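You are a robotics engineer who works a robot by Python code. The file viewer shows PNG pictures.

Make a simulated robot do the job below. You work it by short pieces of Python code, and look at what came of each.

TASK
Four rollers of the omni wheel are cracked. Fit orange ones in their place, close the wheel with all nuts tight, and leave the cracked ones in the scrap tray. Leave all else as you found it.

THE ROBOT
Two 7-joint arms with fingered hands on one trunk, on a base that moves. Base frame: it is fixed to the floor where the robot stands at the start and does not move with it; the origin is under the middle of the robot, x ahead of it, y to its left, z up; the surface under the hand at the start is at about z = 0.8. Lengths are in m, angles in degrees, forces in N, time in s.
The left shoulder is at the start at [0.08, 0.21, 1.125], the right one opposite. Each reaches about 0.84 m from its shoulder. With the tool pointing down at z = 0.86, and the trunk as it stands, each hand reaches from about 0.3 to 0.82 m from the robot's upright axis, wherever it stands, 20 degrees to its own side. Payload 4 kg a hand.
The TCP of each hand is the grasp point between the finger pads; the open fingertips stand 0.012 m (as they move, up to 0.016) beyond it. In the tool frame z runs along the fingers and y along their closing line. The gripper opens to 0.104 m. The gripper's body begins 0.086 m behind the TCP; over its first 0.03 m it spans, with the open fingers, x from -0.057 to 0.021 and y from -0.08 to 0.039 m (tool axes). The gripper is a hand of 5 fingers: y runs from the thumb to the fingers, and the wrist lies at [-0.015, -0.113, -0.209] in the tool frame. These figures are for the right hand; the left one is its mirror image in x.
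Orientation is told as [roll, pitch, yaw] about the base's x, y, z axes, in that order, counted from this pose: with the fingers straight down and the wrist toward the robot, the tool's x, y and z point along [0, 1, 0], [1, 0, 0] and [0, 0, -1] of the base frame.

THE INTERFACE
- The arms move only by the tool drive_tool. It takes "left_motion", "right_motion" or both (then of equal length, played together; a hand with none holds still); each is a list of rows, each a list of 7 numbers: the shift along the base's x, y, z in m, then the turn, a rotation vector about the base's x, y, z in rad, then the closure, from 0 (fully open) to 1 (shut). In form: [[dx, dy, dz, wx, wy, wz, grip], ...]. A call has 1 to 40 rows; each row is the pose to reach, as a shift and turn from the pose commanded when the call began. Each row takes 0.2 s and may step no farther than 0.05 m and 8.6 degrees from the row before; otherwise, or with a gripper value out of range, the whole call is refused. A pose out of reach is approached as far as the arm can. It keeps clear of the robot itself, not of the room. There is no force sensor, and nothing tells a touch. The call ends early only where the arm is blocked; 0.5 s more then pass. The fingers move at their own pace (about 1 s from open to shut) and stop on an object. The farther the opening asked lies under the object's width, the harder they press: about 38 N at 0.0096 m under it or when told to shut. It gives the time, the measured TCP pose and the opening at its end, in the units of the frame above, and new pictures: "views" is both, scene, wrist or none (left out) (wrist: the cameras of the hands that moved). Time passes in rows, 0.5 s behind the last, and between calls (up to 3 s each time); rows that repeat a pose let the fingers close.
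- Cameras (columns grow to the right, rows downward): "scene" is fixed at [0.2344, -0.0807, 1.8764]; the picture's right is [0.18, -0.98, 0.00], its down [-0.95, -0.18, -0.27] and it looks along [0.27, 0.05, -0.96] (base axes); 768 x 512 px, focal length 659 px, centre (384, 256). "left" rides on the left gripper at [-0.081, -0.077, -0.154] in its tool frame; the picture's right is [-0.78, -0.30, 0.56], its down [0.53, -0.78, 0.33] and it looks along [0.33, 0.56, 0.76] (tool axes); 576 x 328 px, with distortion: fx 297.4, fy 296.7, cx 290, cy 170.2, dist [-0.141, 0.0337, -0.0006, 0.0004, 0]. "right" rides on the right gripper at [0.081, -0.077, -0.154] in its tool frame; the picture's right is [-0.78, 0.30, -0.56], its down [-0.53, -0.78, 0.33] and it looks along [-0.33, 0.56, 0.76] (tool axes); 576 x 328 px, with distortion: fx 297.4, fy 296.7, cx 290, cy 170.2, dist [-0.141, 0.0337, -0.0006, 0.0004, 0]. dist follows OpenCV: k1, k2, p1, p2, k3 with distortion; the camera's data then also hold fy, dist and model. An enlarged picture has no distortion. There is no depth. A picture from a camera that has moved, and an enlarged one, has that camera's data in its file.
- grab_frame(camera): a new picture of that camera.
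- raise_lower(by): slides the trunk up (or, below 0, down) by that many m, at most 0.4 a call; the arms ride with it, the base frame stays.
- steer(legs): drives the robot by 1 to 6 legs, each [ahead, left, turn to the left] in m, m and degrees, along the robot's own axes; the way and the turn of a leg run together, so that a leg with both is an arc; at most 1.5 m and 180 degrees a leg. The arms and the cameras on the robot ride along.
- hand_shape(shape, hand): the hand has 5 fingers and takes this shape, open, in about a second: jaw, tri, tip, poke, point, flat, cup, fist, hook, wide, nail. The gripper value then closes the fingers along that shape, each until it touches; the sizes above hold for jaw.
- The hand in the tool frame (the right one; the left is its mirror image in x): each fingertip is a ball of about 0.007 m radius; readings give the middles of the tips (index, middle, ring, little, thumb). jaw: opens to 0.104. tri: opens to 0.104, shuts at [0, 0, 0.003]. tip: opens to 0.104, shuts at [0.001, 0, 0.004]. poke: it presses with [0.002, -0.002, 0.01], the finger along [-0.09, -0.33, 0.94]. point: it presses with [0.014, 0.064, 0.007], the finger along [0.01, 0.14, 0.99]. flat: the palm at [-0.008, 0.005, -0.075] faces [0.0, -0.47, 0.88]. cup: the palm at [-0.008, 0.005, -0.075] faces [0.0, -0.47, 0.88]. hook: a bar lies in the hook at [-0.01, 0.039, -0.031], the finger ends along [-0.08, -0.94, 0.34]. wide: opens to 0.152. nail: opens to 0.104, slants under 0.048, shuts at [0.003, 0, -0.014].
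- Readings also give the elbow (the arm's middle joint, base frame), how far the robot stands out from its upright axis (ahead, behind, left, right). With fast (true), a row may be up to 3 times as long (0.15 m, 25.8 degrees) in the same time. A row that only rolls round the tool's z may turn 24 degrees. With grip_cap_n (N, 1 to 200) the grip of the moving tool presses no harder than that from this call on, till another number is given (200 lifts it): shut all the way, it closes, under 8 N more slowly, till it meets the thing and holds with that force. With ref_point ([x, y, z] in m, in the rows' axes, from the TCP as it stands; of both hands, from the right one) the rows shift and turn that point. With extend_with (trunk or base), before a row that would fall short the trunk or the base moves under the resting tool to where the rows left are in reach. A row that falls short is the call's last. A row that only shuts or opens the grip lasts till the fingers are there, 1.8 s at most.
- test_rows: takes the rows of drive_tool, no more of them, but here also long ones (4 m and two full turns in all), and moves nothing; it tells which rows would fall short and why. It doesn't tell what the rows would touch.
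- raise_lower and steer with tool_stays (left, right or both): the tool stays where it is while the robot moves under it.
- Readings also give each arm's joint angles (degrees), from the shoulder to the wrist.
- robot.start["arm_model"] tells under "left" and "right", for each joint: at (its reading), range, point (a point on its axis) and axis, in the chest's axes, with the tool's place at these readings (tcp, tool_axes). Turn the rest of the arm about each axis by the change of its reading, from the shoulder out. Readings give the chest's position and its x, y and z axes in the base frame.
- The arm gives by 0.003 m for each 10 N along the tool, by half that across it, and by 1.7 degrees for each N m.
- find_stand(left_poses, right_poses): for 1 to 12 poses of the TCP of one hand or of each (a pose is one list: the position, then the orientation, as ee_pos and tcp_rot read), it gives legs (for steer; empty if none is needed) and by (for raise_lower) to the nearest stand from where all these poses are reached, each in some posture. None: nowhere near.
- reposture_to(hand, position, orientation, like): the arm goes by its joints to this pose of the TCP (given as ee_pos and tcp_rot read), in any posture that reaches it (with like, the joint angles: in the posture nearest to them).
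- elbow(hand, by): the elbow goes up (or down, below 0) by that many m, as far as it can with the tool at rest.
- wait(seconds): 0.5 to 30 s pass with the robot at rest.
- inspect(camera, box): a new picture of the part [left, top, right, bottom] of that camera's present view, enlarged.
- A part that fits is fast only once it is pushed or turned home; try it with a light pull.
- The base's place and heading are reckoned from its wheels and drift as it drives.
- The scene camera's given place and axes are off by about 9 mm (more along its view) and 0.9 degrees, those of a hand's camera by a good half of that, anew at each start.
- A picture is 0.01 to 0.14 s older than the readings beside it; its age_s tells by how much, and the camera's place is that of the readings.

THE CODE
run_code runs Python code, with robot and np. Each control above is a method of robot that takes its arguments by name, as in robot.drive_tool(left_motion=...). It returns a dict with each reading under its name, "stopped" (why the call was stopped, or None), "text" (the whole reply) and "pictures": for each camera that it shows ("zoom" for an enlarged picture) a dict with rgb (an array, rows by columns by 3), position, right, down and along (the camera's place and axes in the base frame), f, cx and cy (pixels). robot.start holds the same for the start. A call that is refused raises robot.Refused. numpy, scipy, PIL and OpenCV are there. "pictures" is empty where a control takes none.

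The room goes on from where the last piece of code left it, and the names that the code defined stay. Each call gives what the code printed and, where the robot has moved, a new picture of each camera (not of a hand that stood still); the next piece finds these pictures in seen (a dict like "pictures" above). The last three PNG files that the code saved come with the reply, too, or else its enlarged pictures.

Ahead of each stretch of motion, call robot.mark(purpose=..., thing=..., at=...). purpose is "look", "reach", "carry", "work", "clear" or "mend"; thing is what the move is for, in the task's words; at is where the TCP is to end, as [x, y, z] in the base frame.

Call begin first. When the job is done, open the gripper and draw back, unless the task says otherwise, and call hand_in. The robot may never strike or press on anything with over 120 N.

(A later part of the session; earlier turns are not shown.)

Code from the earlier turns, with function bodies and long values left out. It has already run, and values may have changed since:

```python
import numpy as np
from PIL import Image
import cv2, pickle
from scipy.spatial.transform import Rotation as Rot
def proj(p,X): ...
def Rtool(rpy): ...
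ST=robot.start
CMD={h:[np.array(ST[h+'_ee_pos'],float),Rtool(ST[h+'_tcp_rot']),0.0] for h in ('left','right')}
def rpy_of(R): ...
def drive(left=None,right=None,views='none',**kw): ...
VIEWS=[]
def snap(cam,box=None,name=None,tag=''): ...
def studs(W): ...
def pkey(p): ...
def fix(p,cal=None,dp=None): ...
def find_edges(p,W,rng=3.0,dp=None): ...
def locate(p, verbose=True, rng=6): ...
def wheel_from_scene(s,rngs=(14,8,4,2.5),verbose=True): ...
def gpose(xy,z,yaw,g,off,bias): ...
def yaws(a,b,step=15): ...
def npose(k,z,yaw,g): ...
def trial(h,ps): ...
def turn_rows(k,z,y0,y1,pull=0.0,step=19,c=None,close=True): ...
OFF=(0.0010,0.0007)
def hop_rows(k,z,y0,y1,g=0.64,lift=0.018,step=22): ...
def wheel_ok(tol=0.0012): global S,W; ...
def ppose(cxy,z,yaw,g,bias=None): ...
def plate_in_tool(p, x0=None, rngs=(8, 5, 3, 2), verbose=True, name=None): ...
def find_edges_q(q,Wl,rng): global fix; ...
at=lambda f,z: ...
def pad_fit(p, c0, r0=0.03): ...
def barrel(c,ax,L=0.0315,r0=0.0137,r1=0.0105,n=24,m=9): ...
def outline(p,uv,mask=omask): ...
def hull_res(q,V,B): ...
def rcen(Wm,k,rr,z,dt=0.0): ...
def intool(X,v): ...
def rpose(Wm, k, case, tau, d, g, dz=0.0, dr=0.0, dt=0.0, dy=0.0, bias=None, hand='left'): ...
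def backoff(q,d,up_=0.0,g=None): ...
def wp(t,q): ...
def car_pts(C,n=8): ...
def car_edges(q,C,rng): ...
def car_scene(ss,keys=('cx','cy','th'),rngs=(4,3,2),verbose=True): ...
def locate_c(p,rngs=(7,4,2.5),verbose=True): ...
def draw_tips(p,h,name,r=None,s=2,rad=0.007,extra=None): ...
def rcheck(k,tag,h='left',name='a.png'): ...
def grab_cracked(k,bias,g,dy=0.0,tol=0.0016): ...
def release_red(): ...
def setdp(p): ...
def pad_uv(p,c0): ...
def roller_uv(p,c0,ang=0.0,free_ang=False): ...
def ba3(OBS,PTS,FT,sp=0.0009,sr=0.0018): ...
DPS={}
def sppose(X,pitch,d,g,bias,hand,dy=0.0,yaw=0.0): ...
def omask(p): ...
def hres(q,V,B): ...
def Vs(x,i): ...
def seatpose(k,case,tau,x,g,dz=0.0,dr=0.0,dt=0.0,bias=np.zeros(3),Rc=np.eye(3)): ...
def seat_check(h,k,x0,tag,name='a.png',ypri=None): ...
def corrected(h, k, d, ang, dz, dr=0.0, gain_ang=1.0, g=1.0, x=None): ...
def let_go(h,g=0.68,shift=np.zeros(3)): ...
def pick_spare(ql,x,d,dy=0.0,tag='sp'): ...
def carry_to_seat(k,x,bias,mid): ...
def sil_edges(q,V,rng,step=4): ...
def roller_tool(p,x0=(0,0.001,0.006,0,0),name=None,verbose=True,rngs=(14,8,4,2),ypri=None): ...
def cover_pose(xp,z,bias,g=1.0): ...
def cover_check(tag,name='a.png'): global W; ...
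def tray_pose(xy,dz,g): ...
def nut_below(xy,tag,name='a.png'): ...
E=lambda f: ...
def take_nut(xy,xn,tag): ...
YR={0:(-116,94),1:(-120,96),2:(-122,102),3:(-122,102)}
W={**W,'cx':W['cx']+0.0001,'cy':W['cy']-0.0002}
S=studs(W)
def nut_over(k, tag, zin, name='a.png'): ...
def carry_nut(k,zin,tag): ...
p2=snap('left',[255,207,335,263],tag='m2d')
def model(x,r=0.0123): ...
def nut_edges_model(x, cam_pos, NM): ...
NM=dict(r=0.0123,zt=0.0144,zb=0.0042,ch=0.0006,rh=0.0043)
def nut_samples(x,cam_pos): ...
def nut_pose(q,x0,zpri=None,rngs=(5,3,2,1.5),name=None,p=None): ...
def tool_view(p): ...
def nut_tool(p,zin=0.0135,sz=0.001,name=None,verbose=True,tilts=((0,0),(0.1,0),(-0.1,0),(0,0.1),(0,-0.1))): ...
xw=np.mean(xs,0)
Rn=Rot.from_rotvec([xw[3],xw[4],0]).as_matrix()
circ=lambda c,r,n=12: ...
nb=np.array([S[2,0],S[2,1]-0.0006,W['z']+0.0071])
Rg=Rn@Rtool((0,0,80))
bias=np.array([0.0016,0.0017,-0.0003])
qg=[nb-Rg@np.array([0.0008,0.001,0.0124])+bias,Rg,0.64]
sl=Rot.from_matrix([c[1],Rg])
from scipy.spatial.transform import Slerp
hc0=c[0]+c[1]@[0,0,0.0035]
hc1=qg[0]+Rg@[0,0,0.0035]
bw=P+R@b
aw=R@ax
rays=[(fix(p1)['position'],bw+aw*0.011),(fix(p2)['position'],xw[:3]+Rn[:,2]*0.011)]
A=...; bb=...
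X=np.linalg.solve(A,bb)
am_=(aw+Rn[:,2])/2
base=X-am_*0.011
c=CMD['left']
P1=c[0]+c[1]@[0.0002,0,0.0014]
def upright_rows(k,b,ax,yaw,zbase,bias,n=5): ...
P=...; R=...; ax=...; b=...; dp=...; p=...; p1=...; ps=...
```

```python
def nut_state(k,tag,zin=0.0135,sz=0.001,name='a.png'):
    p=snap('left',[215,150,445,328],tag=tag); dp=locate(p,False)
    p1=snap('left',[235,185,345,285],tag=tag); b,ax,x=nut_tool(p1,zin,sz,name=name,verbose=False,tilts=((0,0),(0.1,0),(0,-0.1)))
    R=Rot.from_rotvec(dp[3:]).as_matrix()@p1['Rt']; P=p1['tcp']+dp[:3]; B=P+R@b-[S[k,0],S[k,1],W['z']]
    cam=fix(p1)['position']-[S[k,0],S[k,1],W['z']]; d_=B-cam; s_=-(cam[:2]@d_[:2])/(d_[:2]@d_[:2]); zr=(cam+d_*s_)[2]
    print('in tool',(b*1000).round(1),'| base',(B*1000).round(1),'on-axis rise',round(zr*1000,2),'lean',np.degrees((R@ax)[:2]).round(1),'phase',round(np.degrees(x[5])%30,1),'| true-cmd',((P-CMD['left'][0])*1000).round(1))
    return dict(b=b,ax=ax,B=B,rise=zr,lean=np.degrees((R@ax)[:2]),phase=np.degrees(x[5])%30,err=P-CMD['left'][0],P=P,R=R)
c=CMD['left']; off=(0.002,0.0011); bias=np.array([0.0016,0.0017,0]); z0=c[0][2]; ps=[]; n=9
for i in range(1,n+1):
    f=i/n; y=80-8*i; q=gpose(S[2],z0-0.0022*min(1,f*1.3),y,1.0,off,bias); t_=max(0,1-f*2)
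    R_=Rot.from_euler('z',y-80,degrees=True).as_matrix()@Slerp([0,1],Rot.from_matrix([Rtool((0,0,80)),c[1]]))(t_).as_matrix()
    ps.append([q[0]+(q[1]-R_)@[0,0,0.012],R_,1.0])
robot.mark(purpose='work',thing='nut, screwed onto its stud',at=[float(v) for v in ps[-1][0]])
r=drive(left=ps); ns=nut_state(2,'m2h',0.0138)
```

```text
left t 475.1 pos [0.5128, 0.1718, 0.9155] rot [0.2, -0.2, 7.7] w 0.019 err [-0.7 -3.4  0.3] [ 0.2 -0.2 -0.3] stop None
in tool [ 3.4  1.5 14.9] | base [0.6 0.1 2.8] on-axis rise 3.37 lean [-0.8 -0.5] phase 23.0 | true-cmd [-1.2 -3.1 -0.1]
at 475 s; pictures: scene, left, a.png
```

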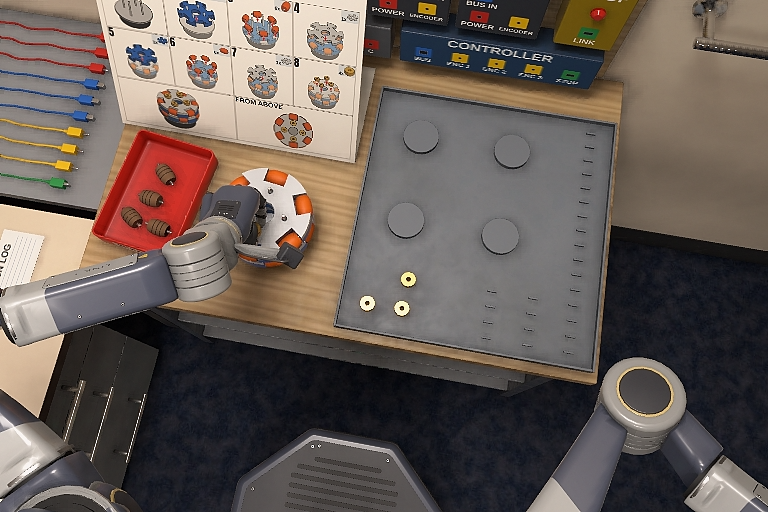

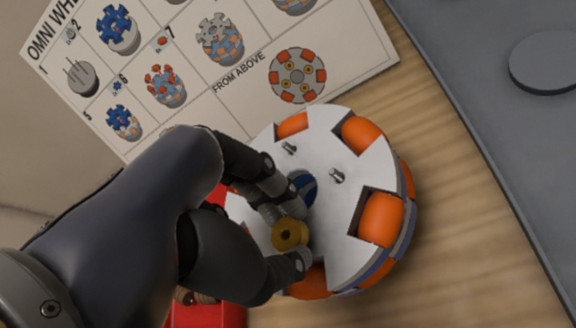

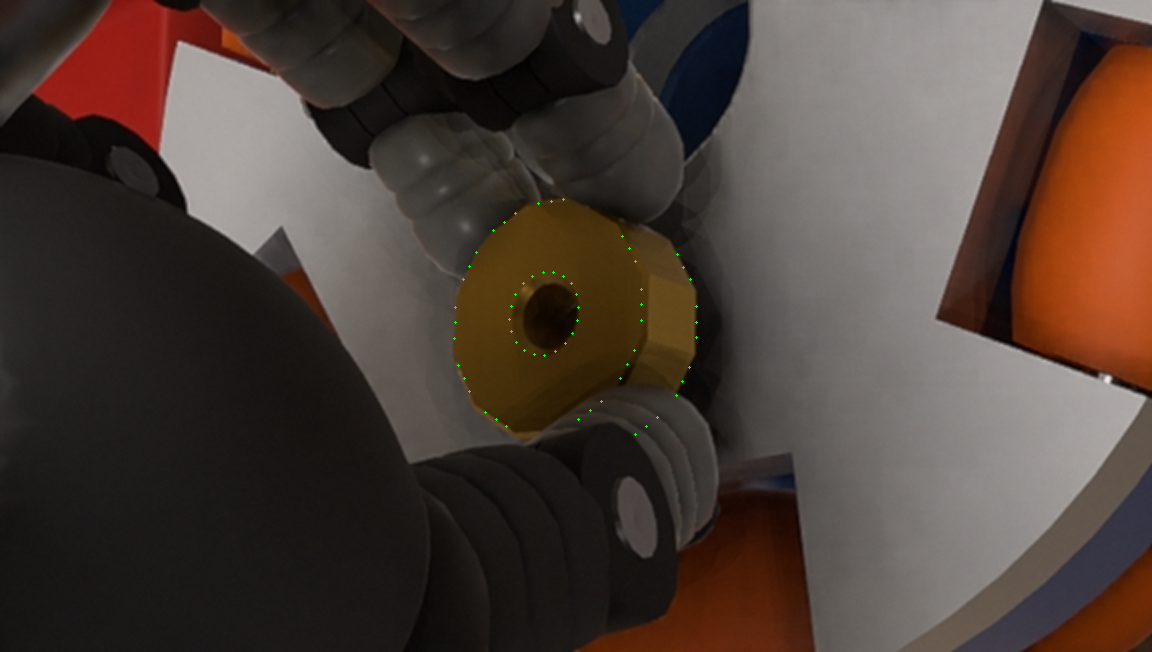

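```python
BN=np.array([0.0016,0.0021,0.0])
def hp(k,z,yaw,g,off=None): return gpose(S[k],z,yaw,g,OFF if off is None else off,BN)
c=CMD['left']; z0=c[0][2]; off=(0.0023,0.001)
ys=yaws(8,YR[2][0],17)
r=drive(left=[hp(2,z0+(y-8)/360*0.001-0.0005*min(1,(i+1)/4),y,1.0,off) for i,y in enumerate(ys)]); print(r['left_joint angles'])
ns=nut_state(2,'m2i',0.014); print(wheel_ok())
```

```text
left t 477.4 pos [0.5109, 0.1778, 0.9146] rot [0.2, -0.2, -121.9] w 0.0182 err [-2.  -2.   0.3] [-0.3 -0.1  0.1] stop None
[35.4, 85.6, -80.6, 58.7, 118.5, -100.0, -94.4]
in tool [ 4.1  1.9 15.5] | base [ 0.3 -2.1  1.7] on-axis rise 4.76 lean [0.8 1.2] phase 25.7 | true-cmd [-2.4 -2.4  0.2]
True
at 477 s; pictures: scene, left, a.png
```

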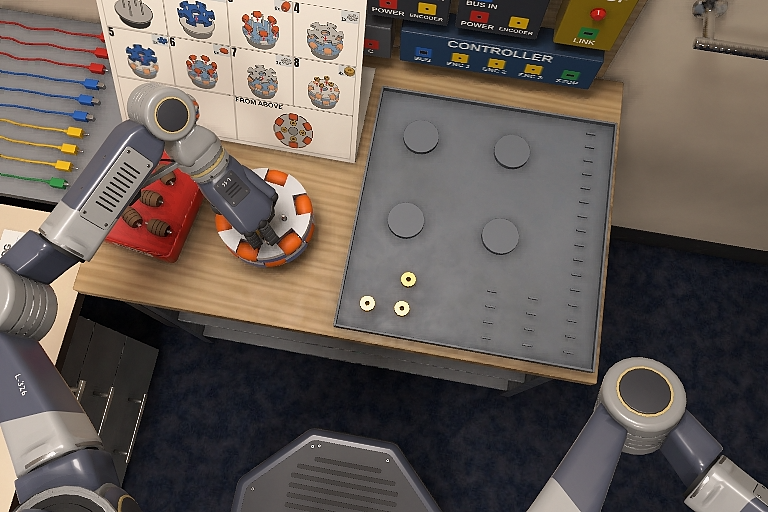

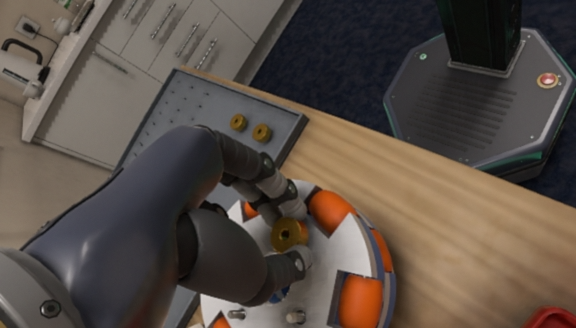

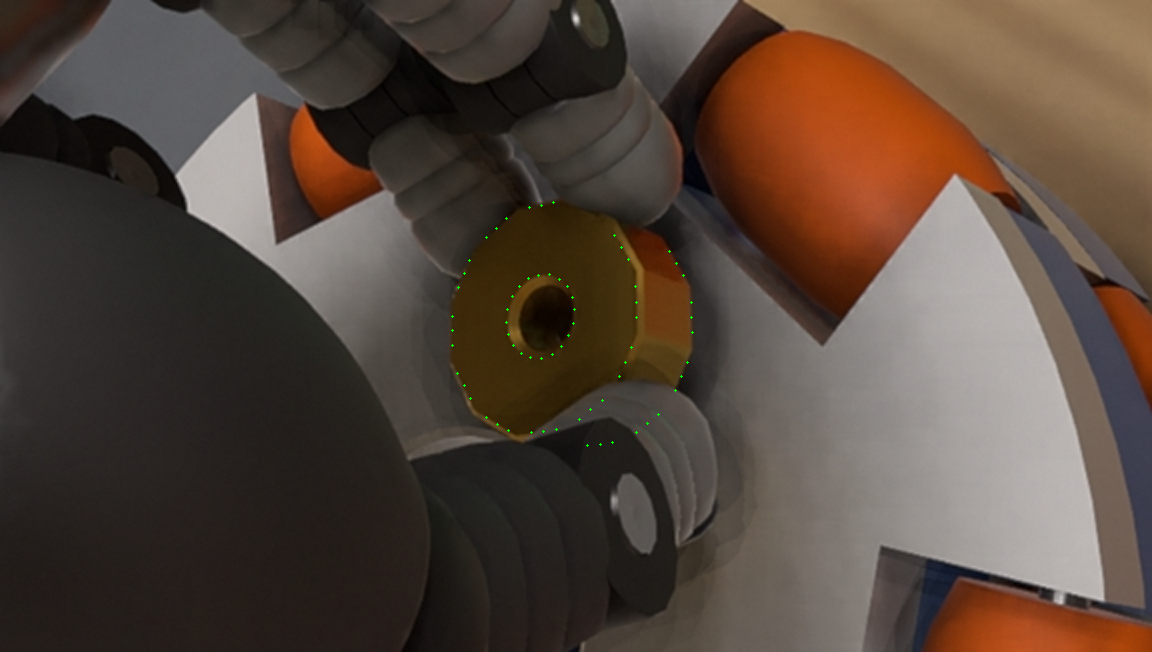

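```python
BI=BN.copy(); NM.update(r=0.0121,rh=0.00424)
ps=hop_rows(2,0.9131,YR[2][0],YR[2][1]); print(len(ps))
r=drive(left=ps); print(r['left_joint angles'])
ns=nut_state(2,'m2j',0.0125,0.002); print(wheel_ok())
```

```text
17
left t 482.2 pos [0.5139, 0.1762, 0.9126] rot [-0.1, 0.0, 102.0] w 0.037 err [-1.6 -1.1 -0.5] [ 0.  -0.1  0. ] stop None
[13.7, 107.6, -114.4, 71.6, 98.3, -106.7, 152.4]
in tool [ 1.2 -0.8 11.8] | base [ 0.2 -0.6  3.9] on-axis rise 3.18 lean [ 0.7 -1.1] phase 10.5 | true-cmd [-1.5 -1.2 -0.1]
wheel moved? 0.0002 21 0.5483639927150079 0.17110618906904473 -7.230519644198076
False
at 482 s; pictures: scene, left, a.png
```

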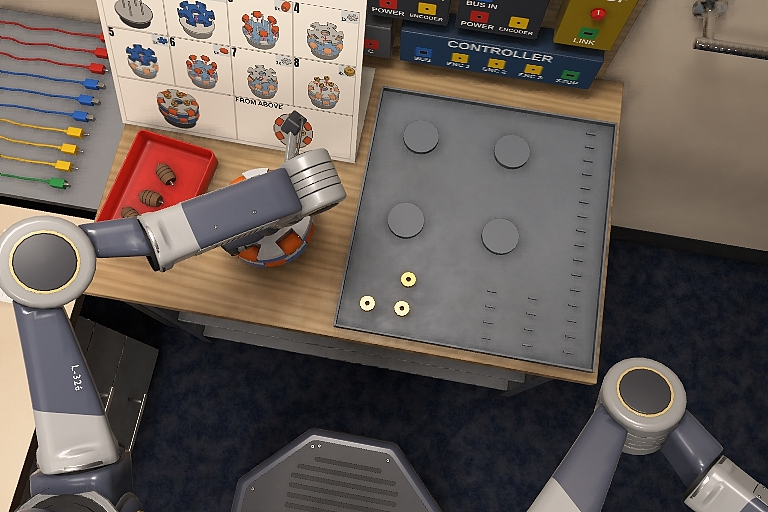

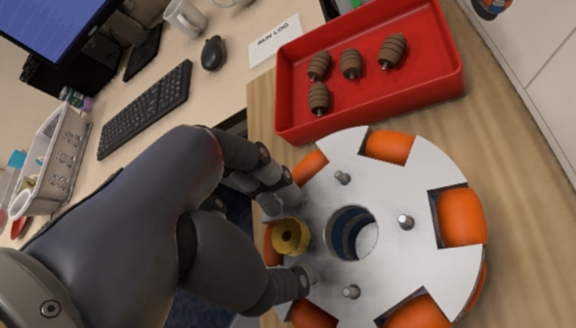

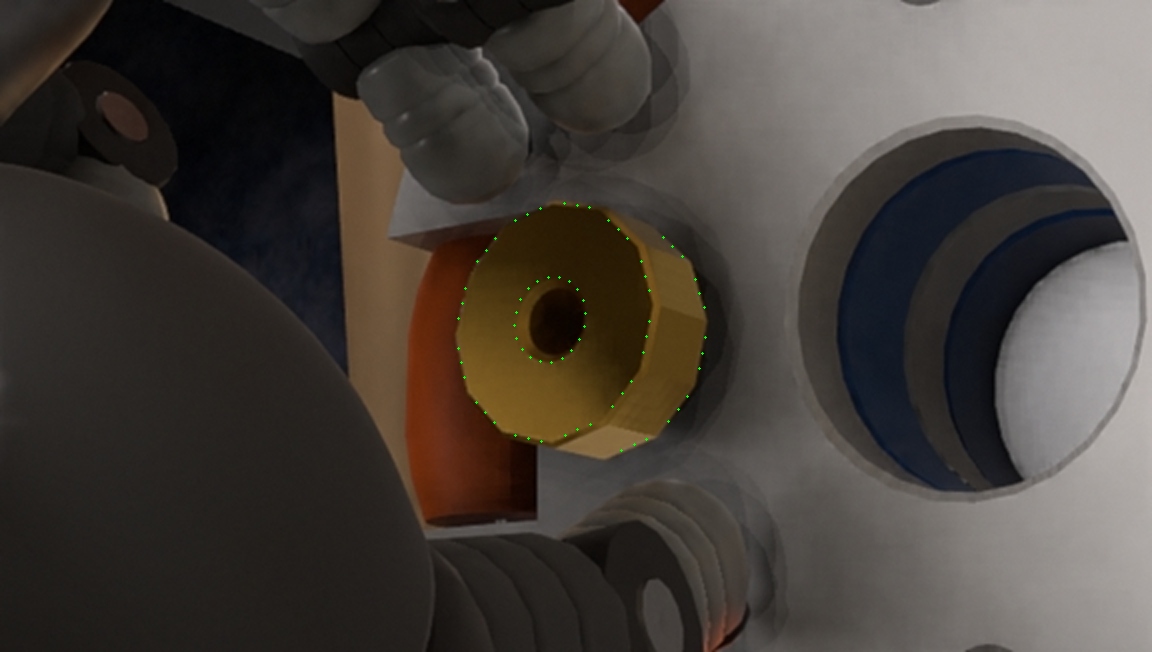

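```python
SD=np.array([[0.5,0.2,0],[0.1,0.1,0],[0.1,-0.6,0],[0.5,-0.4,0]])*1e-3
_studs=studs
def studs(W): return _studs(W)+SD
S=studs(W)
def wheel_pose(minn=15):
    s=snap('scene',[200,155,328,270],tag='w'); Wn=wheel_from_scene(s,(5,3,2),verbose=False); n=len(find_edges(s,Wn,2)[0])
    dS=np.linalg.norm(studs(Wn)-S,axis=1).max(); print('  wheel shift mm',round(dS*1000,1),'dth',round(np.degrees(Wn['th']-W['th']),2),'n',n); return Wn,dS,n
ZG=lambda rise:W['z']+rise+0.0118
def stroke(k,rise,tag,ya=None,yb=None,step=19):
    ya=YR[k][1] if ya is None else ya; yb=YR[k][0] if yb is None else yb; c=CMD['left']
    r=drive(left=turn_rows(k,c[0][2],ya,yb,step=step),grip_cap_n=10)
    ns=nut_state(k,tag,0.0125,0.002); Wn,dS,n=wheel_pose()
    return (not r['stopped']) and dS<0.0015 and r['left_grip_width']>0.012,ns
def hop(k,rise,tag,ya=None,yb=None):
    ya=YR[k][0] if ya is None else ya; yb=YR[k][1] if yb is None else yb
    r=drive(left=hop_rows(k,ZG(rise),ya,yb)); ns=nut_state(k,tag,0.0122,0.002,name='b.png')
    return (not r['stopped']) and np.linalg.norm(ns['b'][:2]-OFF)<0.003 and np.abs(ns['lean']).max()<4,ns
RISE=0.0039; TURN=202
for i in range(2):
    ok,ns=stroke(2,RISE,'m2_%d'%i); RISE-=224/360*0.001; TURN+=224
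    if not ok: break
    ok,ns=hop(2,RISE,'m2o_%d'%i); print('expected rise',round(RISE*1000,2))
    if not ok: break
```

```text
left t 486.3 pos [0.5117, 0.1752, 0.9126] rot [0.3, -0.3, -121.8] w 0.0175 err [-2.3 -3.1  0.1] [-0.4 -0.1  0.2] stop None
in tool [ 2.1  0.5 13.1] | base [ 0.3 -0.6  2.1] on-axis rise 3.15 lean [-1.6 -0.2] phase 15.8 | true-cmd [-2.4 -2.2  0.1]
  wheel shift mm 0.2 dth 0.0 n 92
left t 491.0 pos [0.5117, 0.1747, 0.9106] rot [-0.1, -0.2, 101.8] w 0.0378 err [-3.9 -2.  -1.8] [ 0.2 -0.1 -0.2] stop None
in tool [ 0.5  0.9 10.8] | base [-0.1 -0.1  2.9] on-axis rise 2.99 lean [ 0.8 -0.6] phase 0.6 | true-cmd [-2.2 -2.5 -1.4]
expected rise 3.28
left t 494.8 pos [0.5112, 0.1757, 0.9101] rot [0.0, -0.1, -122.0] w 0.0176 err [-2.8 -2.6 -1.7] [-0.1  0.1 -0. ] stop None
in tool [ 1.   0.4 11.7] | base [-0.1 -0.3  2.1] on-axis rise 2.48 lean [-0.1  0.6] phase 13.0 | true-cmd [-1.9 -2.6 -0.7]
  wheel shift mm 0.2 dth -0.0 n 91
left t 499.6 pos [0.5129, 0.1743, 0.9108] rot [0.0, -0.3, 102.2] w 0.0378 err [-2.7 -2.4 -1. ] [0.3 0.1 0.2] stop None
in tool [ 1.5  1.  11.4] | base [-0.3 -0.2  2.2] on-axis rise 2.5 lean [ 1.3 -0.3] phase 27.3 | true-cmd [-1.3 -2.6 -0.8]
expected rise 2.66
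at 500 s; pictures: scene, a.png, b.png
```

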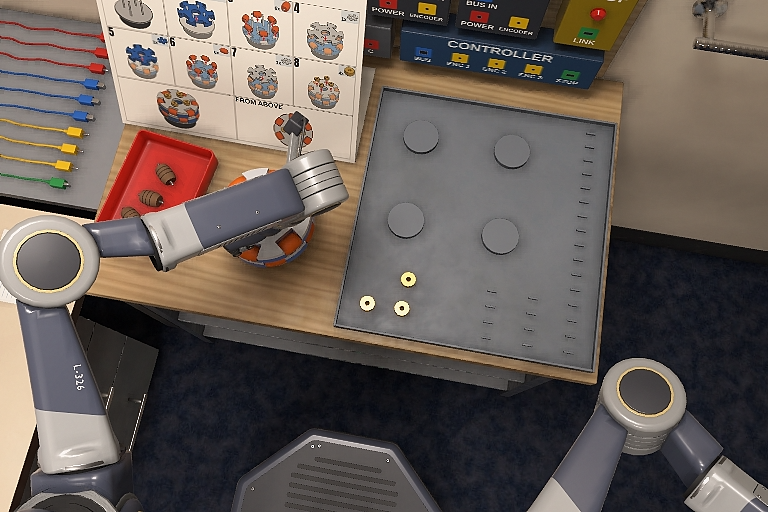

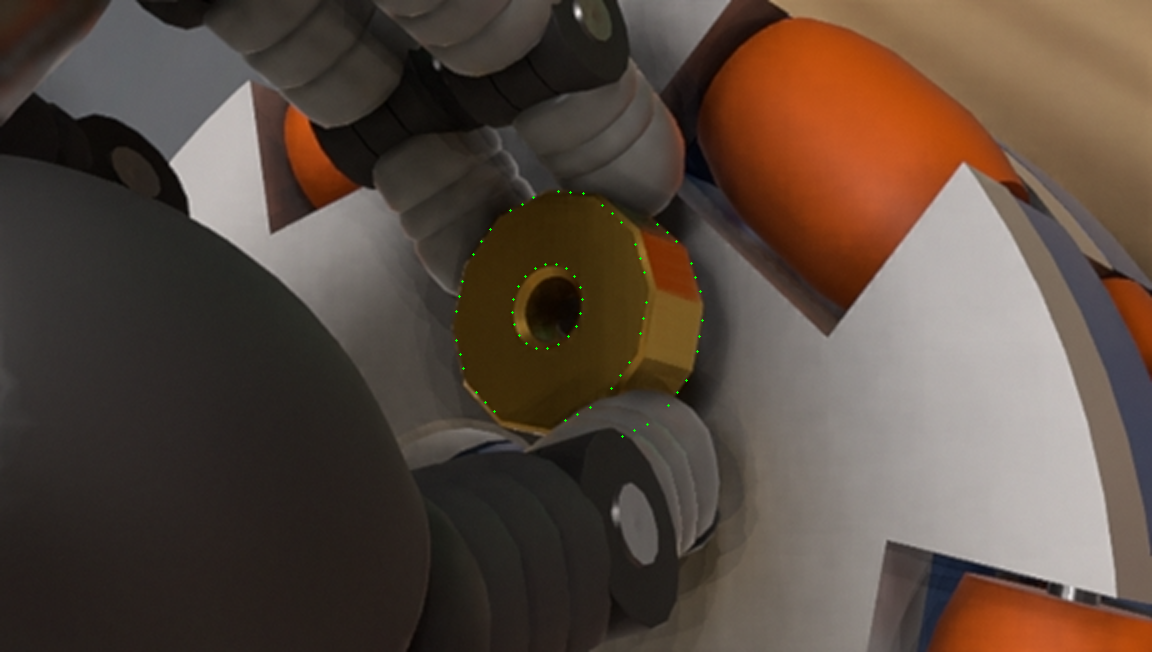

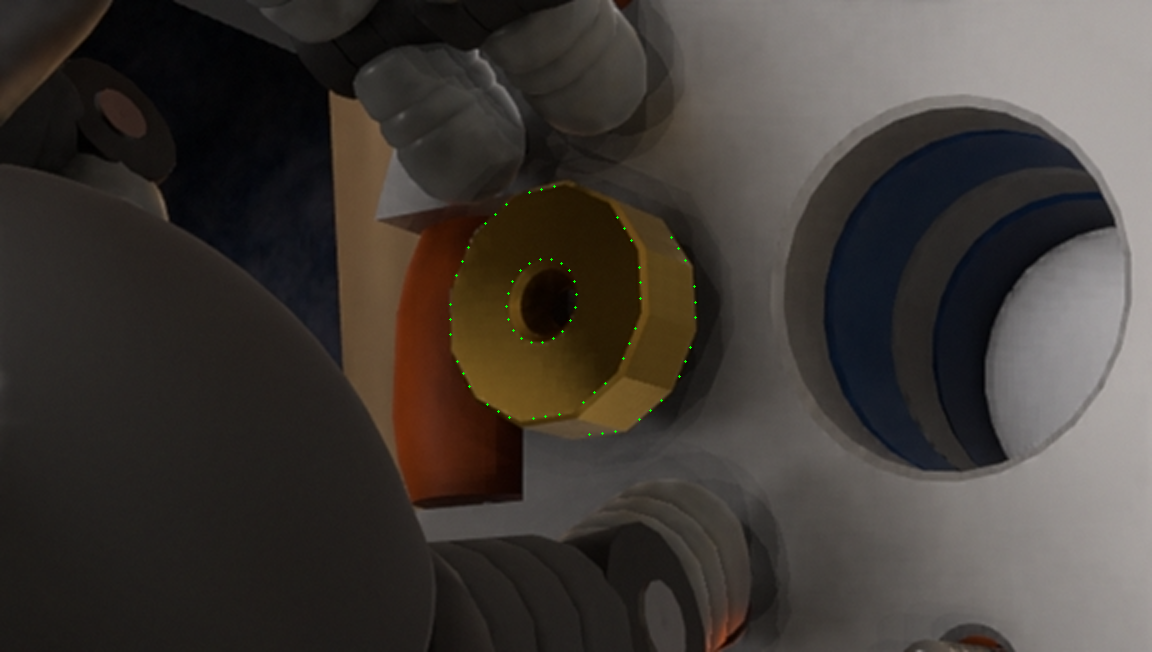

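```python
ZG=lambda rise:W['z']+rise+0.0125
RISE=0.0025
for i in range(2,4):
    ok,ns=stroke(2,RISE,'m2_%d'%i); RISE-=224/360*0.001; TURN+=224
    if not ok: break
    ok,ns=hop(2,RISE,'m2o_%d'%i); print('expected rise',round(RISE*1000,2))
    if not ok: break
```

```text
left t 503.6 pos [0.5122, 0.1773, 0.9109] rot [-0.1, -0.1, -122.0] w 0.019 err [-1.8 -1.  -0.3] [-0.   0.1 -0. ] stop None
in tool [ 2.   1.4 12.4] | base [ 0.  -0.8  0.9] on-axis rise 2.04 lean [0.5 1.2] phase 5.4 | true-cmd [-2.1 -1.8 -0.6]
  wheel shift mm 0.3 dth -0.0 n 94
left t 508.3 pos [0.5146, 0.1749, 0.9119] rot [-0.1, -0.2, 102.1] w 0.0387 err [-1.  -1.8  0.2] [ 0.2 -0.1  0.1] stop None
in tool [ 1.5  0.2 12.7] | base [-0.3  0.   1.5] on-axis rise 1.92 lean [ 1.  -0.6] phase 22.1 | true-cmd [-1.5 -1.5 -0.1]
expected rise 1.88
left t 512.5 pos [0.5106, 0.1768, 0.9113] rot [0.2, -0.4, -122.0] w 0.0164 err [-3.4 -1.5  0.2] [-0.4  0.   0. ] stop None
in tool [ 2.2  0.4 14.2] | base [ 0.1 -1.   0. ] on-axis rise 1.42 lean [0.4 1.3] phase 24.1 | true-cmd [-2.8 -2.6  0.4]
  wheel shift mm 0.3 dth -0.01 n 94
left t 518.0 pos [0.5136, 0.1745, 0.9122] rot [0.4, -0.3, 102.1] w 0.0378 err [-2.  -2.2  1.1] [0.2 0.5 0.1] stop None
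in tool [ 1.7  0.9 12.5] | base [ 0.  -0.1  1.3] on-axis rise 1.23 lean [ 0.7 -0.7] phase 7.4 | true-cmd [-0.8 -2.3  0.1]
expected rise 1.26
at 518 s; pictures: scene, a.png, b.png
```

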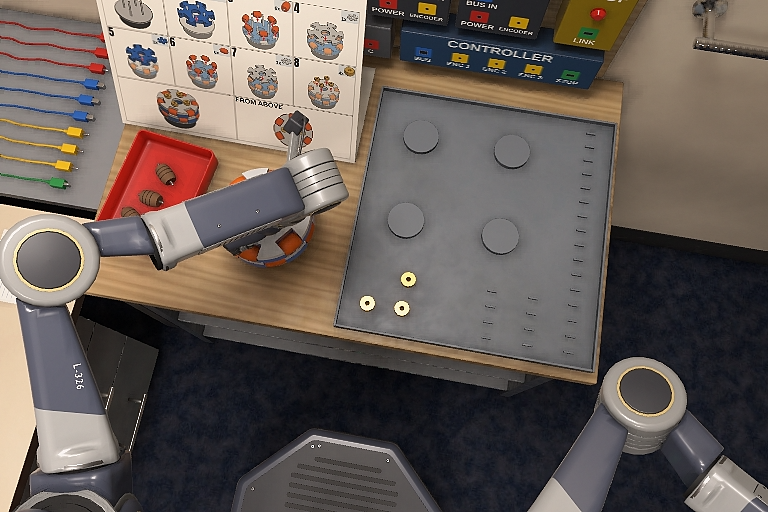

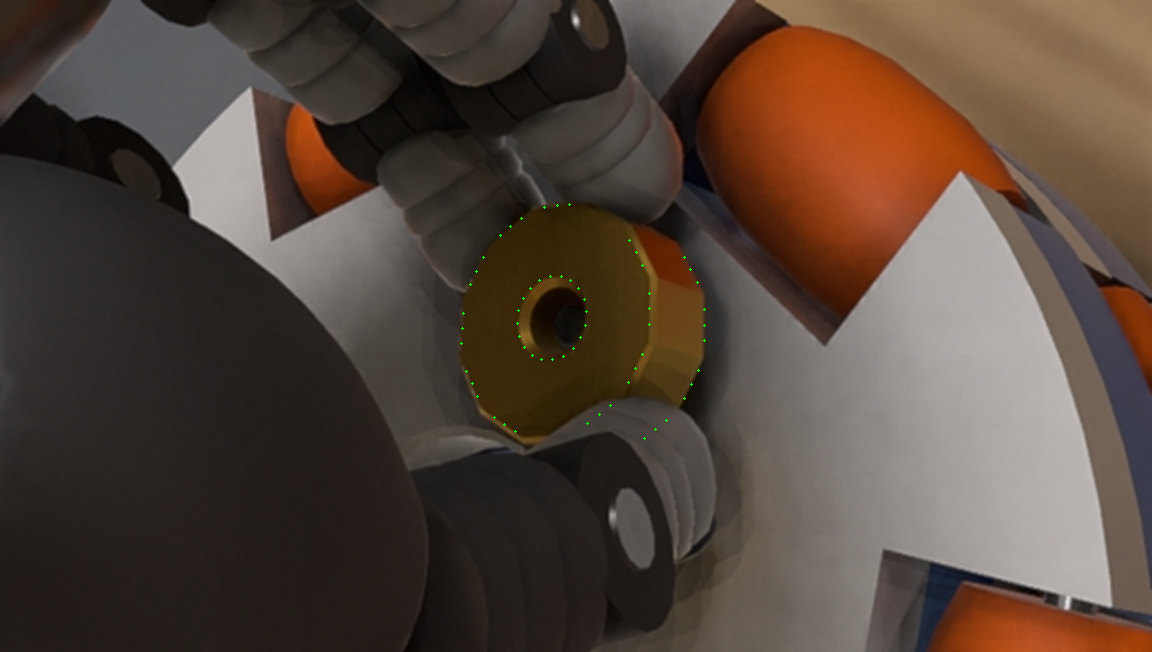

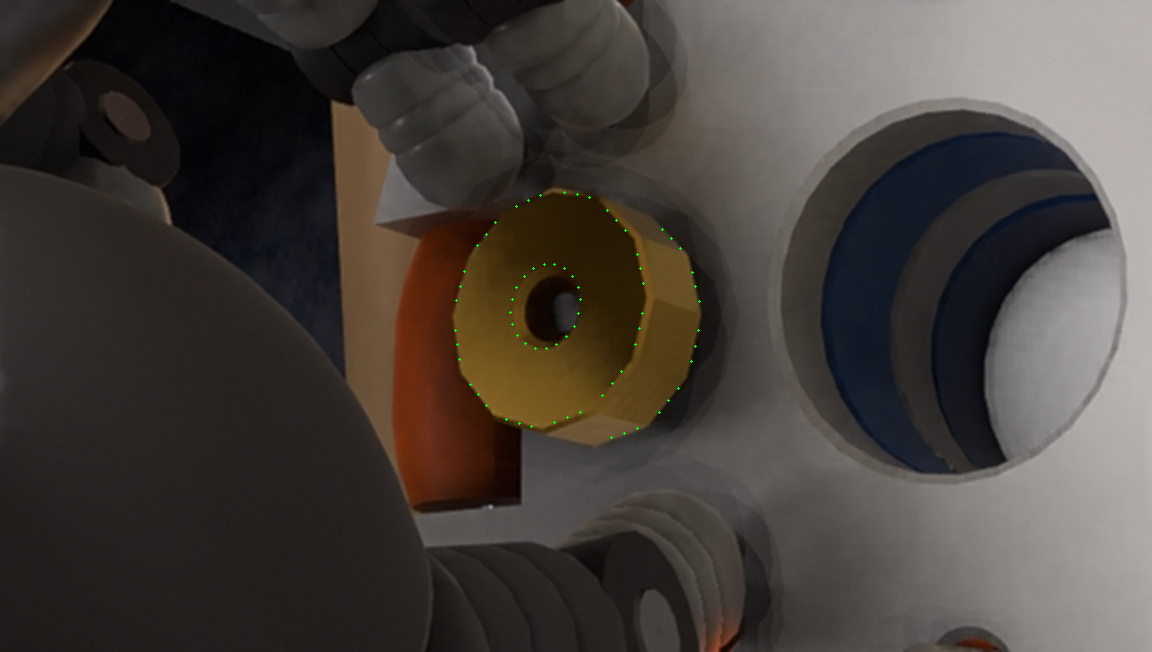

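```python
def old_rise(i,k,Wg):
    global W,S
    W_,S_=W,S; pw,p1=VIEWS[i-1],VIEWS[i]; keep=DPS.get(pkey(pw))
    try:
        W={**W_,'cx':Wg[0],'cy':Wg[1],'th':np.radians(Wg[2])}; W['ths']=W['th']
        # fit the wheel to this view
        DPS[pkey(pw)]=np.zeros(6); W=wheel_from_scene(pw,(10,6,3,2),verbose=False); dp=locate(pw,False); S=_studs(W)
        b,ax,x=nut_tool(p1,0.0122,0.002,verbose=False,tilts=((0,0),))
        R=Rot.from_rotvec(dp[3:]).as_matrix()@p1['Rt']; P=p1['tcp']+dp[:3]; B=P+R@b-[S[k,0],S[k,1],W['z']]
        cam=fix(p1)['position']-[S[k,0],S[k,1],W['z']]; d_=B-cam; s_=-(cam[:2]@d_[:2])/(d_[:2]@d_[:2])
        print(i,p1['tag'],'yaw',round(rpy_of(p1['Rt'])[2]),'W',round(W['cx'],4),round(W['cy'],4),round(np.degrees(W['th']),1),'base',(B*1000).round(1),'rise',round((cam+d_*s_)[2]*1000,2),'world phase',round((np.degrees(x[5])+rpy_of(p1['Rt'])[2])%30,1))
    finally: W,S=W_,S_
for i,k,Wg in [(77,3,(0.563,0.186,-3)),(81,3,(0.563,0.186,-3)),(83,3,(0.563,0.186,-3)),(85,3,(0.563,0.186,-3)),(101,0,(0.563,0.186,-3)),(104,0,(0.563,0.186,-3)),(106,0,(0.563,0.186,-3)),(108,0,(0.563,0.186,-3)),(122,1,(0.563,0.186,-3)),(125,1,(0.563,0.186,-3)),(132,1,(0.549,0.171,-6.7)),(134,1,(0.549,0.171,-6.7)),(137,1,(0.549,0.171,-6.7)),(140,1,(0.549,0.171,-6.7))]:
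    try: old_rise(i,k,Wg)
    except Exception as e: print(i,'fail',e)
```

```text
77 n3a yaw -135 W 0.5626 0.1875 -3.1 base [-0.3 -0.1  0.2] rise 0.29 world phase 3.1
81 n3b yaw -90 W 0.5628 0.1875 -3.1 base [-0.1  0.3  0.3] rise -0.04 world phase 27.8
83 n3_1 yaw 122 W 0.5636 0.1845 -2.9 base [-0.9  0.   0.5] rise 1.81 world phase 15.2
85 n3_2 yaw 122 W 0.5624 0.1873 -3.1 base [-1.5  0.4  0.5] rise 2.78 world phase 18.3
101 n0a yaw -112 W 0.5636 0.1868 -3.2 base [-0.3 -0.5 -0.1] rise 0.33 world phase 28.9
104 n0_1 yaw 112 W 0.5622 0.1865 -3.3 base [ 0.1 -0.5  1.8] rise 1.3 world phase 29.4
106 n0_2 yaw 112 W 0.5632 0.188 -4.2 base [-0.   0.1  1.4] rise 1.51 world phase 7.5
108 n0_3 yaw 112 W 0.5634 0.1887 -3.9 base [ 0.6 -0.3  2.9] rise 1.87 world phase 3.7
122 n1a yaw -135 W 0.5636 0.1878 -3.5 base [-0.7 -0.6  0. ] rise 0.92 world phase 28.6
125 n1_1 yaw 122 W 0.5647 0.187 -3.6 base [-0.9  0.4  0.4] rise 1.77 world phase 2.8
132 n1b yaw -108 W 0.5498 0.1717 -6.7 base [ 0.6  0.  -0.1] rise 0.38 world phase 3.7
134 n1_1 yaw 104 W 0.5476 0.1711 -6.6 base [-0.5  0.3  0.5] rise 1.36 world phase 29.3
137 n1_2 yaw 104 W 0.549 0.1709 -6.8 base [-0.9  0.5  0.4] rise 1.92 world phase 15.7
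140 n1_3 yaw 104 W 0.5487 0.17 -6.7 base [-1.   0.4  0.9] rise 2.48 world phase 14.8
at 518 s; pictures: none, as the robot has not moved
```

```python
ZG=lambda rise:W['z']+rise+0.0120
RISE=0.0013
ok,ns=stroke(2,RISE,'m2_4'); RISE-=224/360*0.001; TURN+=224
if ok: ok,ns=hop(2,RISE,'m2o_4'); print('expected rise',round(RISE*1000,2))
```

```text
left t 522.3 pos [0.5109, 0.1768, 0.9096] rot [0.0, -0.6, -121.9] w 0.0186 err [-3.1 -1.5 -0.9] [-0.5  0.3  0.1] stop None
in tool [ 1.5  0.6 14. ] | base [-0.  -0.9 -0.4] on-axis rise 0.86 lean [0.8 1.5] phase 13.8 | true-cmd [-2.1 -2.7  0.5]
  wheel shift mm 0.3 dth -0.01 n 91
left t 526.9 pos [0.5133, 0.1743, 0.9103] rot [-0.1, -0.4, 102.1] w 0.0373 err [-2.3 -2.4  0.3] [ 0.4 -0.   0.1] stop None
in tool [ 1.1  0.9 12.3] | base [-0.1 -0.1  0.5] on-axis rise 0.67 lean [ 1.  -0.8] phase 28.4 | true-cmd [-1.6 -2.4  0.2]
expected rise 0.68
at 527 s; pictures: scene, a.png, b.png
```

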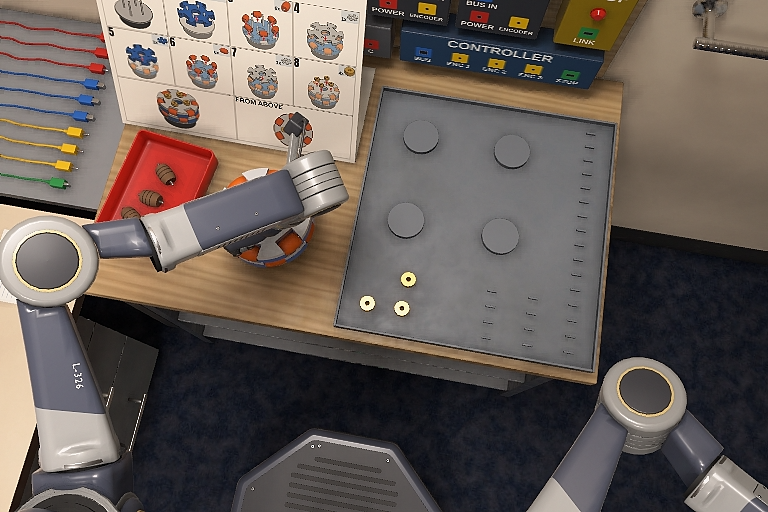

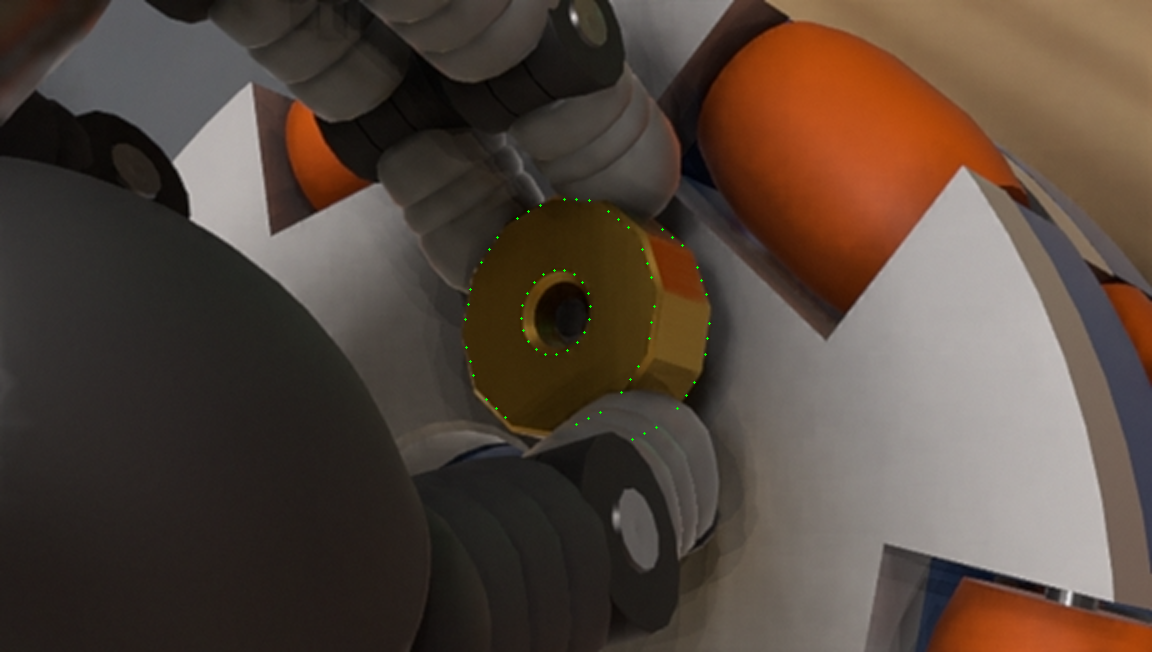

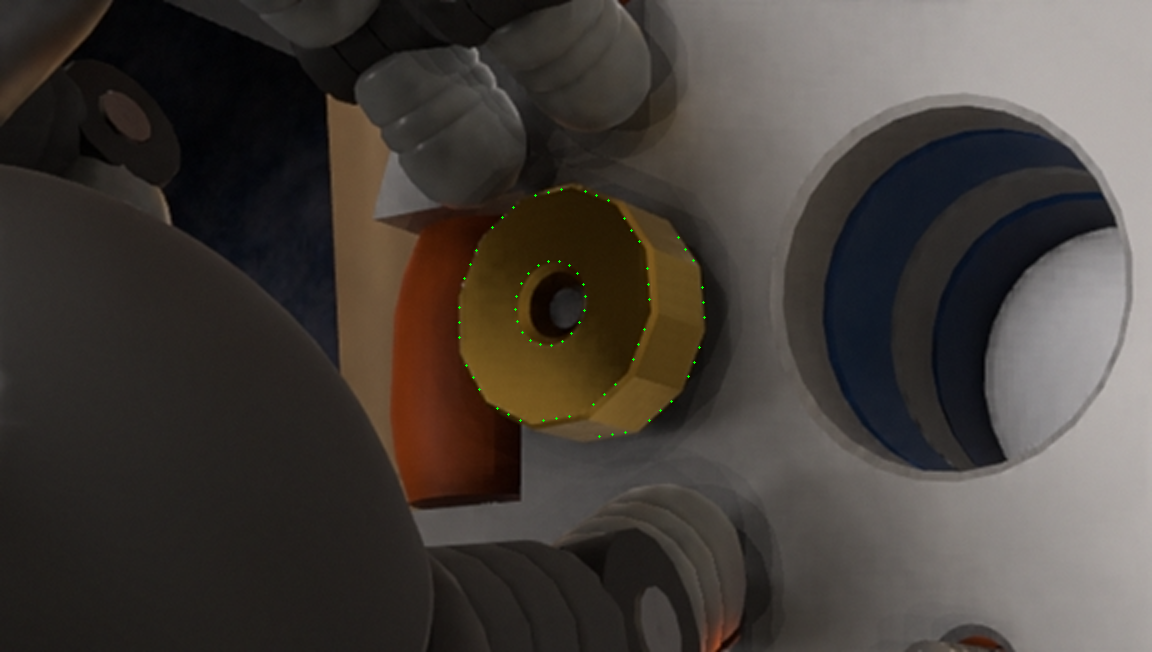

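```python
def bore_crop(v,sz=26,s=7):
    b,ax,x=nut_tool(v,0.0122,0.002,verbose=False,tilts=((0,0),)); q=tool_view(v); Rx=Rot.from_rotvec([x[3],x[4],0]).as_matrix()
    c=proj(q,(x[:3]+Rx[:,2]*0.015)[None])[0]; M=np.array([[s,0,s*(sz-c[0])],[0,s,s*(sz-c[1])]],float)
    im=cv2.warpAffine(v['rgb'],M,(2*sz*s,2*sz*s),flags=cv2.INTER_CUBIC); im=np.clip((im/255.)**0.6*300,0,255).astype(np.uint8)
    for dz,col in ((0.002,(0,255,0)),(0.003,(255,0,0)),(0.004,(0,160,255))):
        u=(proj(q,(x[:3]+Rx[:,2]*0.015-[0,0,dz])[None])[0]-c+sz)*s; cv2.circle(im,(int(u[0]),int(u[1])),2,col,-1)
    cv2.putText(im,v['tag'],(4,18),0,0.6,(255,255,255),1); return im
cur=[v for v in VIEWS if v['cam']=='left' and 930<v['f']<945 and v['tag'] in ('m2o_3','m2_4','m2o_4')]
ims=[bore_crop(VIEWS[i]) for i in (77,101,122,132,134)]+[bore_crop(v) for v in cur]
Image.fromarray(np.vstack([np.hstack(ims[:4]),np.hstack(ims[4:8])])).save('a.png')
```

```text
at 527 s; pictures: a.png
```

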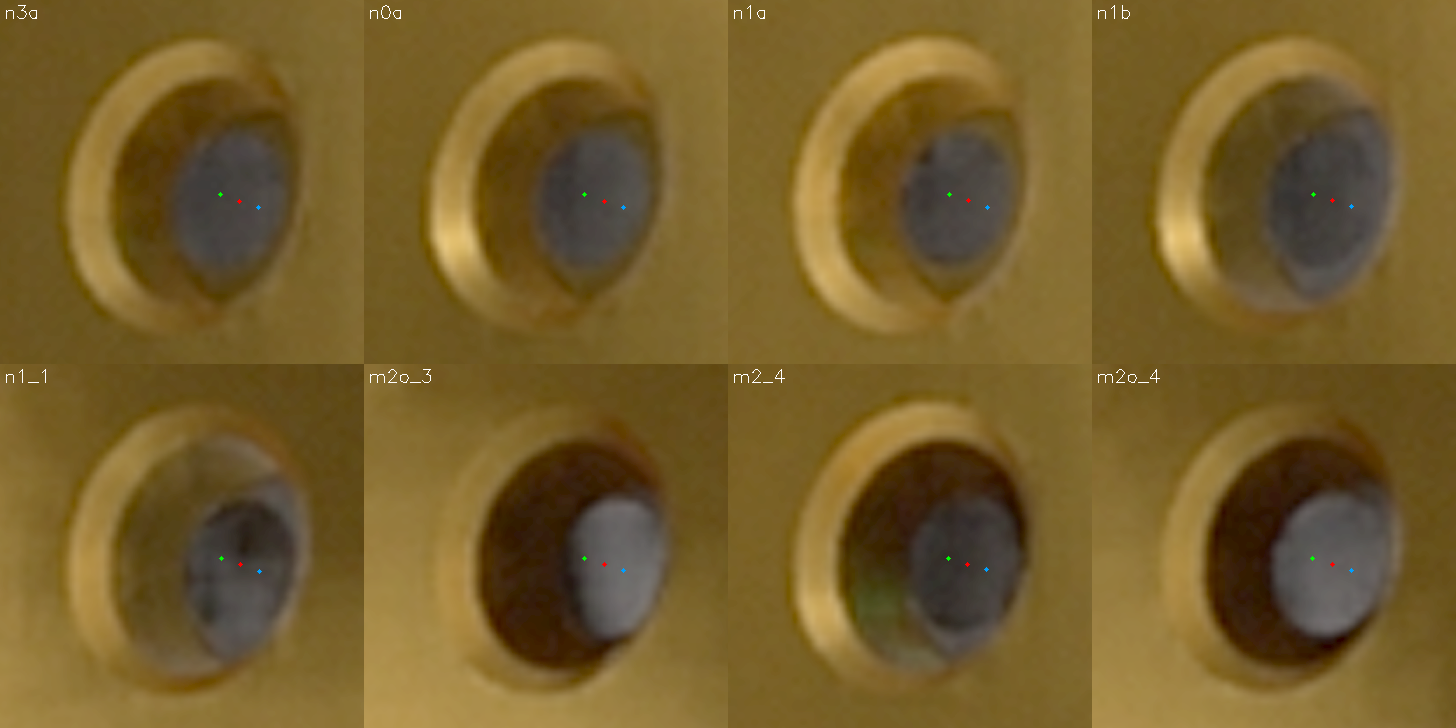

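```python
def quick(k,tag,name='a.png'):
    p=snap('left',[215,150,445,328],tag=tag); dp=locate(p,False,rng=8)
    p1=snap('left',[235,185,345,285],tag=tag); b,ax,x=nut_tool(p1,0.0125,0.002,name=name,verbose=False,tilts=((0,0),))
    R=Rot.from_rotvec(dp[3:]).as_matrix()@p1['Rt']; P=p1['tcp']+dp[:3]; B=P+R@b-[S[k,0],S[k,1],W['z']]
    cam=fix(p1)['position']-[S[k,0],S[k,1],W['z']]; d_=B-cam; s_=-(cam[:2]@d_[:2])/(d_[:2]@d_[:2]); zr=(cam+d_*s_)[2]
    s=snap('scene',[200,155,328,270],tag='w'); Wn=wheel_from_scene(s,(8,4,2),verbose=False); n=len(find_edges(s,Wn,2)[0])
    yaw=rpy_of(p1['Rt'])[2]; ph=np.degrees(x[5])%30
    o=dict(yaw=yaw,ph=ph,wph=(ph+yaw)%30,rise=zr,dth=np.degrees(Wn['th']-W['th']),dcam=-np.degrees(dp[5]),n=n,w=ST['left_grip_width'],Wn=Wn)
    print('  yaw %.1f in-tool phase %.1f world phase %.1f rise %.2f wheel dth scene %.2f (n %d) hand %.2f b'%(yaw,ph,o['wph'],zr*1000,o['dth'],n,o['dcam']),(b*1000).round(1))
    return o
wrap=lambda a:(a+15)%30-15
def creep(k,y0,z0,step,tag,ymin=None,last=None):
    y=y0; hist=[last] if last else []; ymin=YR[k][0] if ymin is None else ymin
    while y-step>=ymin-1:
        y-=step; r=drive(left=[npose(k,z0+(y-y0)/360*0.001,y,1.0)]); o=quick(k,tag); hist.append(o)
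        if r['stopped'] or abs(o['dcam'])>1.5 or (o['n']>30 and abs(o['dth'])>1.2) or o['w']<0.012: print('wheel or grip moved'); break
        if len(hist)>1 and abs(wrap(hist[-1]['ph']-hist[-2]['ph']))>step*0.45: print('nut lags'); break
    return y,hist
c=CMD['left']; r=drive(left=turn_rows(2,c[0][2],102,2),grip_cap_n=10); o=quick(2,'t2')
if abs(o['dcam'])<1.5: y,hist=creep(2,2,CMD['left'][0][2],14,'t2',last=o)
```

```text
left t 529.8 pos [0.5129, 0.174, 0.91] rot [0.1, -0.1, 1.9] w 0.0163 err [-0.9 -2.1  0.3] [ 0.1 -0.1 -0.1] stop None
  yaw 1.9 in-tool phase 4.0 world phase 5.9 rise 0.68 wheel dth scene 0.02 (n 79) hand 0.11 b [ 1.5  0.  13.1]
left t 530.5 pos [0.5118, 0.1743, 0.9102] rot [0.1, 0.0, -11.8] w 0.0169 err [-1.8 -2.   0.5] [ 0.1 -0.   0.2] stop None
  yaw -11.8 in-tool phase 4.7 world phase 22.9 rise 0.82 wheel dth scene 0.01 (n 91) hand -0.01 b [ 1.4  0.5 13.2]
left t 531.2 pos [0.5115, 0.1744, 0.9104] rot [-0.1, -0.1, -25.9] w 0.0169 err [-1.9 -2.1  0.7] [-0.1 -0.   0.1] stop None
  yaw -25.9 in-tool phase 8.9 world phase 13.0 rise 0.73 wheel dth scene 0.01 (n 91) hand 0.04 b [ 0.9 -0.4 11.4]
left t 531.8 pos [0.5114, 0.1745, 0.9101] rot [-0.2, -0.1, -40.0] w 0.0169 err [-1.9 -2.3  0.5] [-0.2  0.1 -0. ] stop None
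  yaw -40.0 in-tool phase 9.5 world phase 29.5 rise 1.79 wheel dth scene 0.01 (n 91) hand -0.09 b [ 2.2  1.4 13.7]
left t 532.5 pos [0.5122, 0.1747, 0.9102] rot [0.1, -0.2, -54.1] w 0.0171 err [-1.  -2.4  0.6] [-0.1 -0.2 -0.1] stop None
  yaw -54.1 in-tool phase 11.4 world phase 17.3 rise 1.67 wheel dth scene 0.00 (n 91) hand -0.01 b [ 3.   1.  13.8]
left t 533.1 pos [0.5122, 0.1749, 0.9104] rot [0.2, -0.2, -67.9] w 0.0175 err [-1.1 -2.5  0.9] [-0.1 -0.3  0.1] stop None
  yaw -67.9 in-tool phase 10.2 world phase 2.3 rise 0.67 wheel dth scene 0.03 (n 94) hand -0.09 b [ 1.6  0.1 12.6]
left t 533.8 pos [0.5122, 0.175, 0.9101] rot [-0.2, -0.2, -81.8] w 0.0178 err [-1.2 -2.7  0.6] [-0.2  0.2  0.2] stop None
  yaw -81.8 in-tool phase 27.7 world phase 5.9 rise 0.15 wheel dth scene 0.03 (n 101) hand 0.07 b [ 3.2  0.8 15.6]
nut lags
at 534 s; pictures: scene, left, a.png
```

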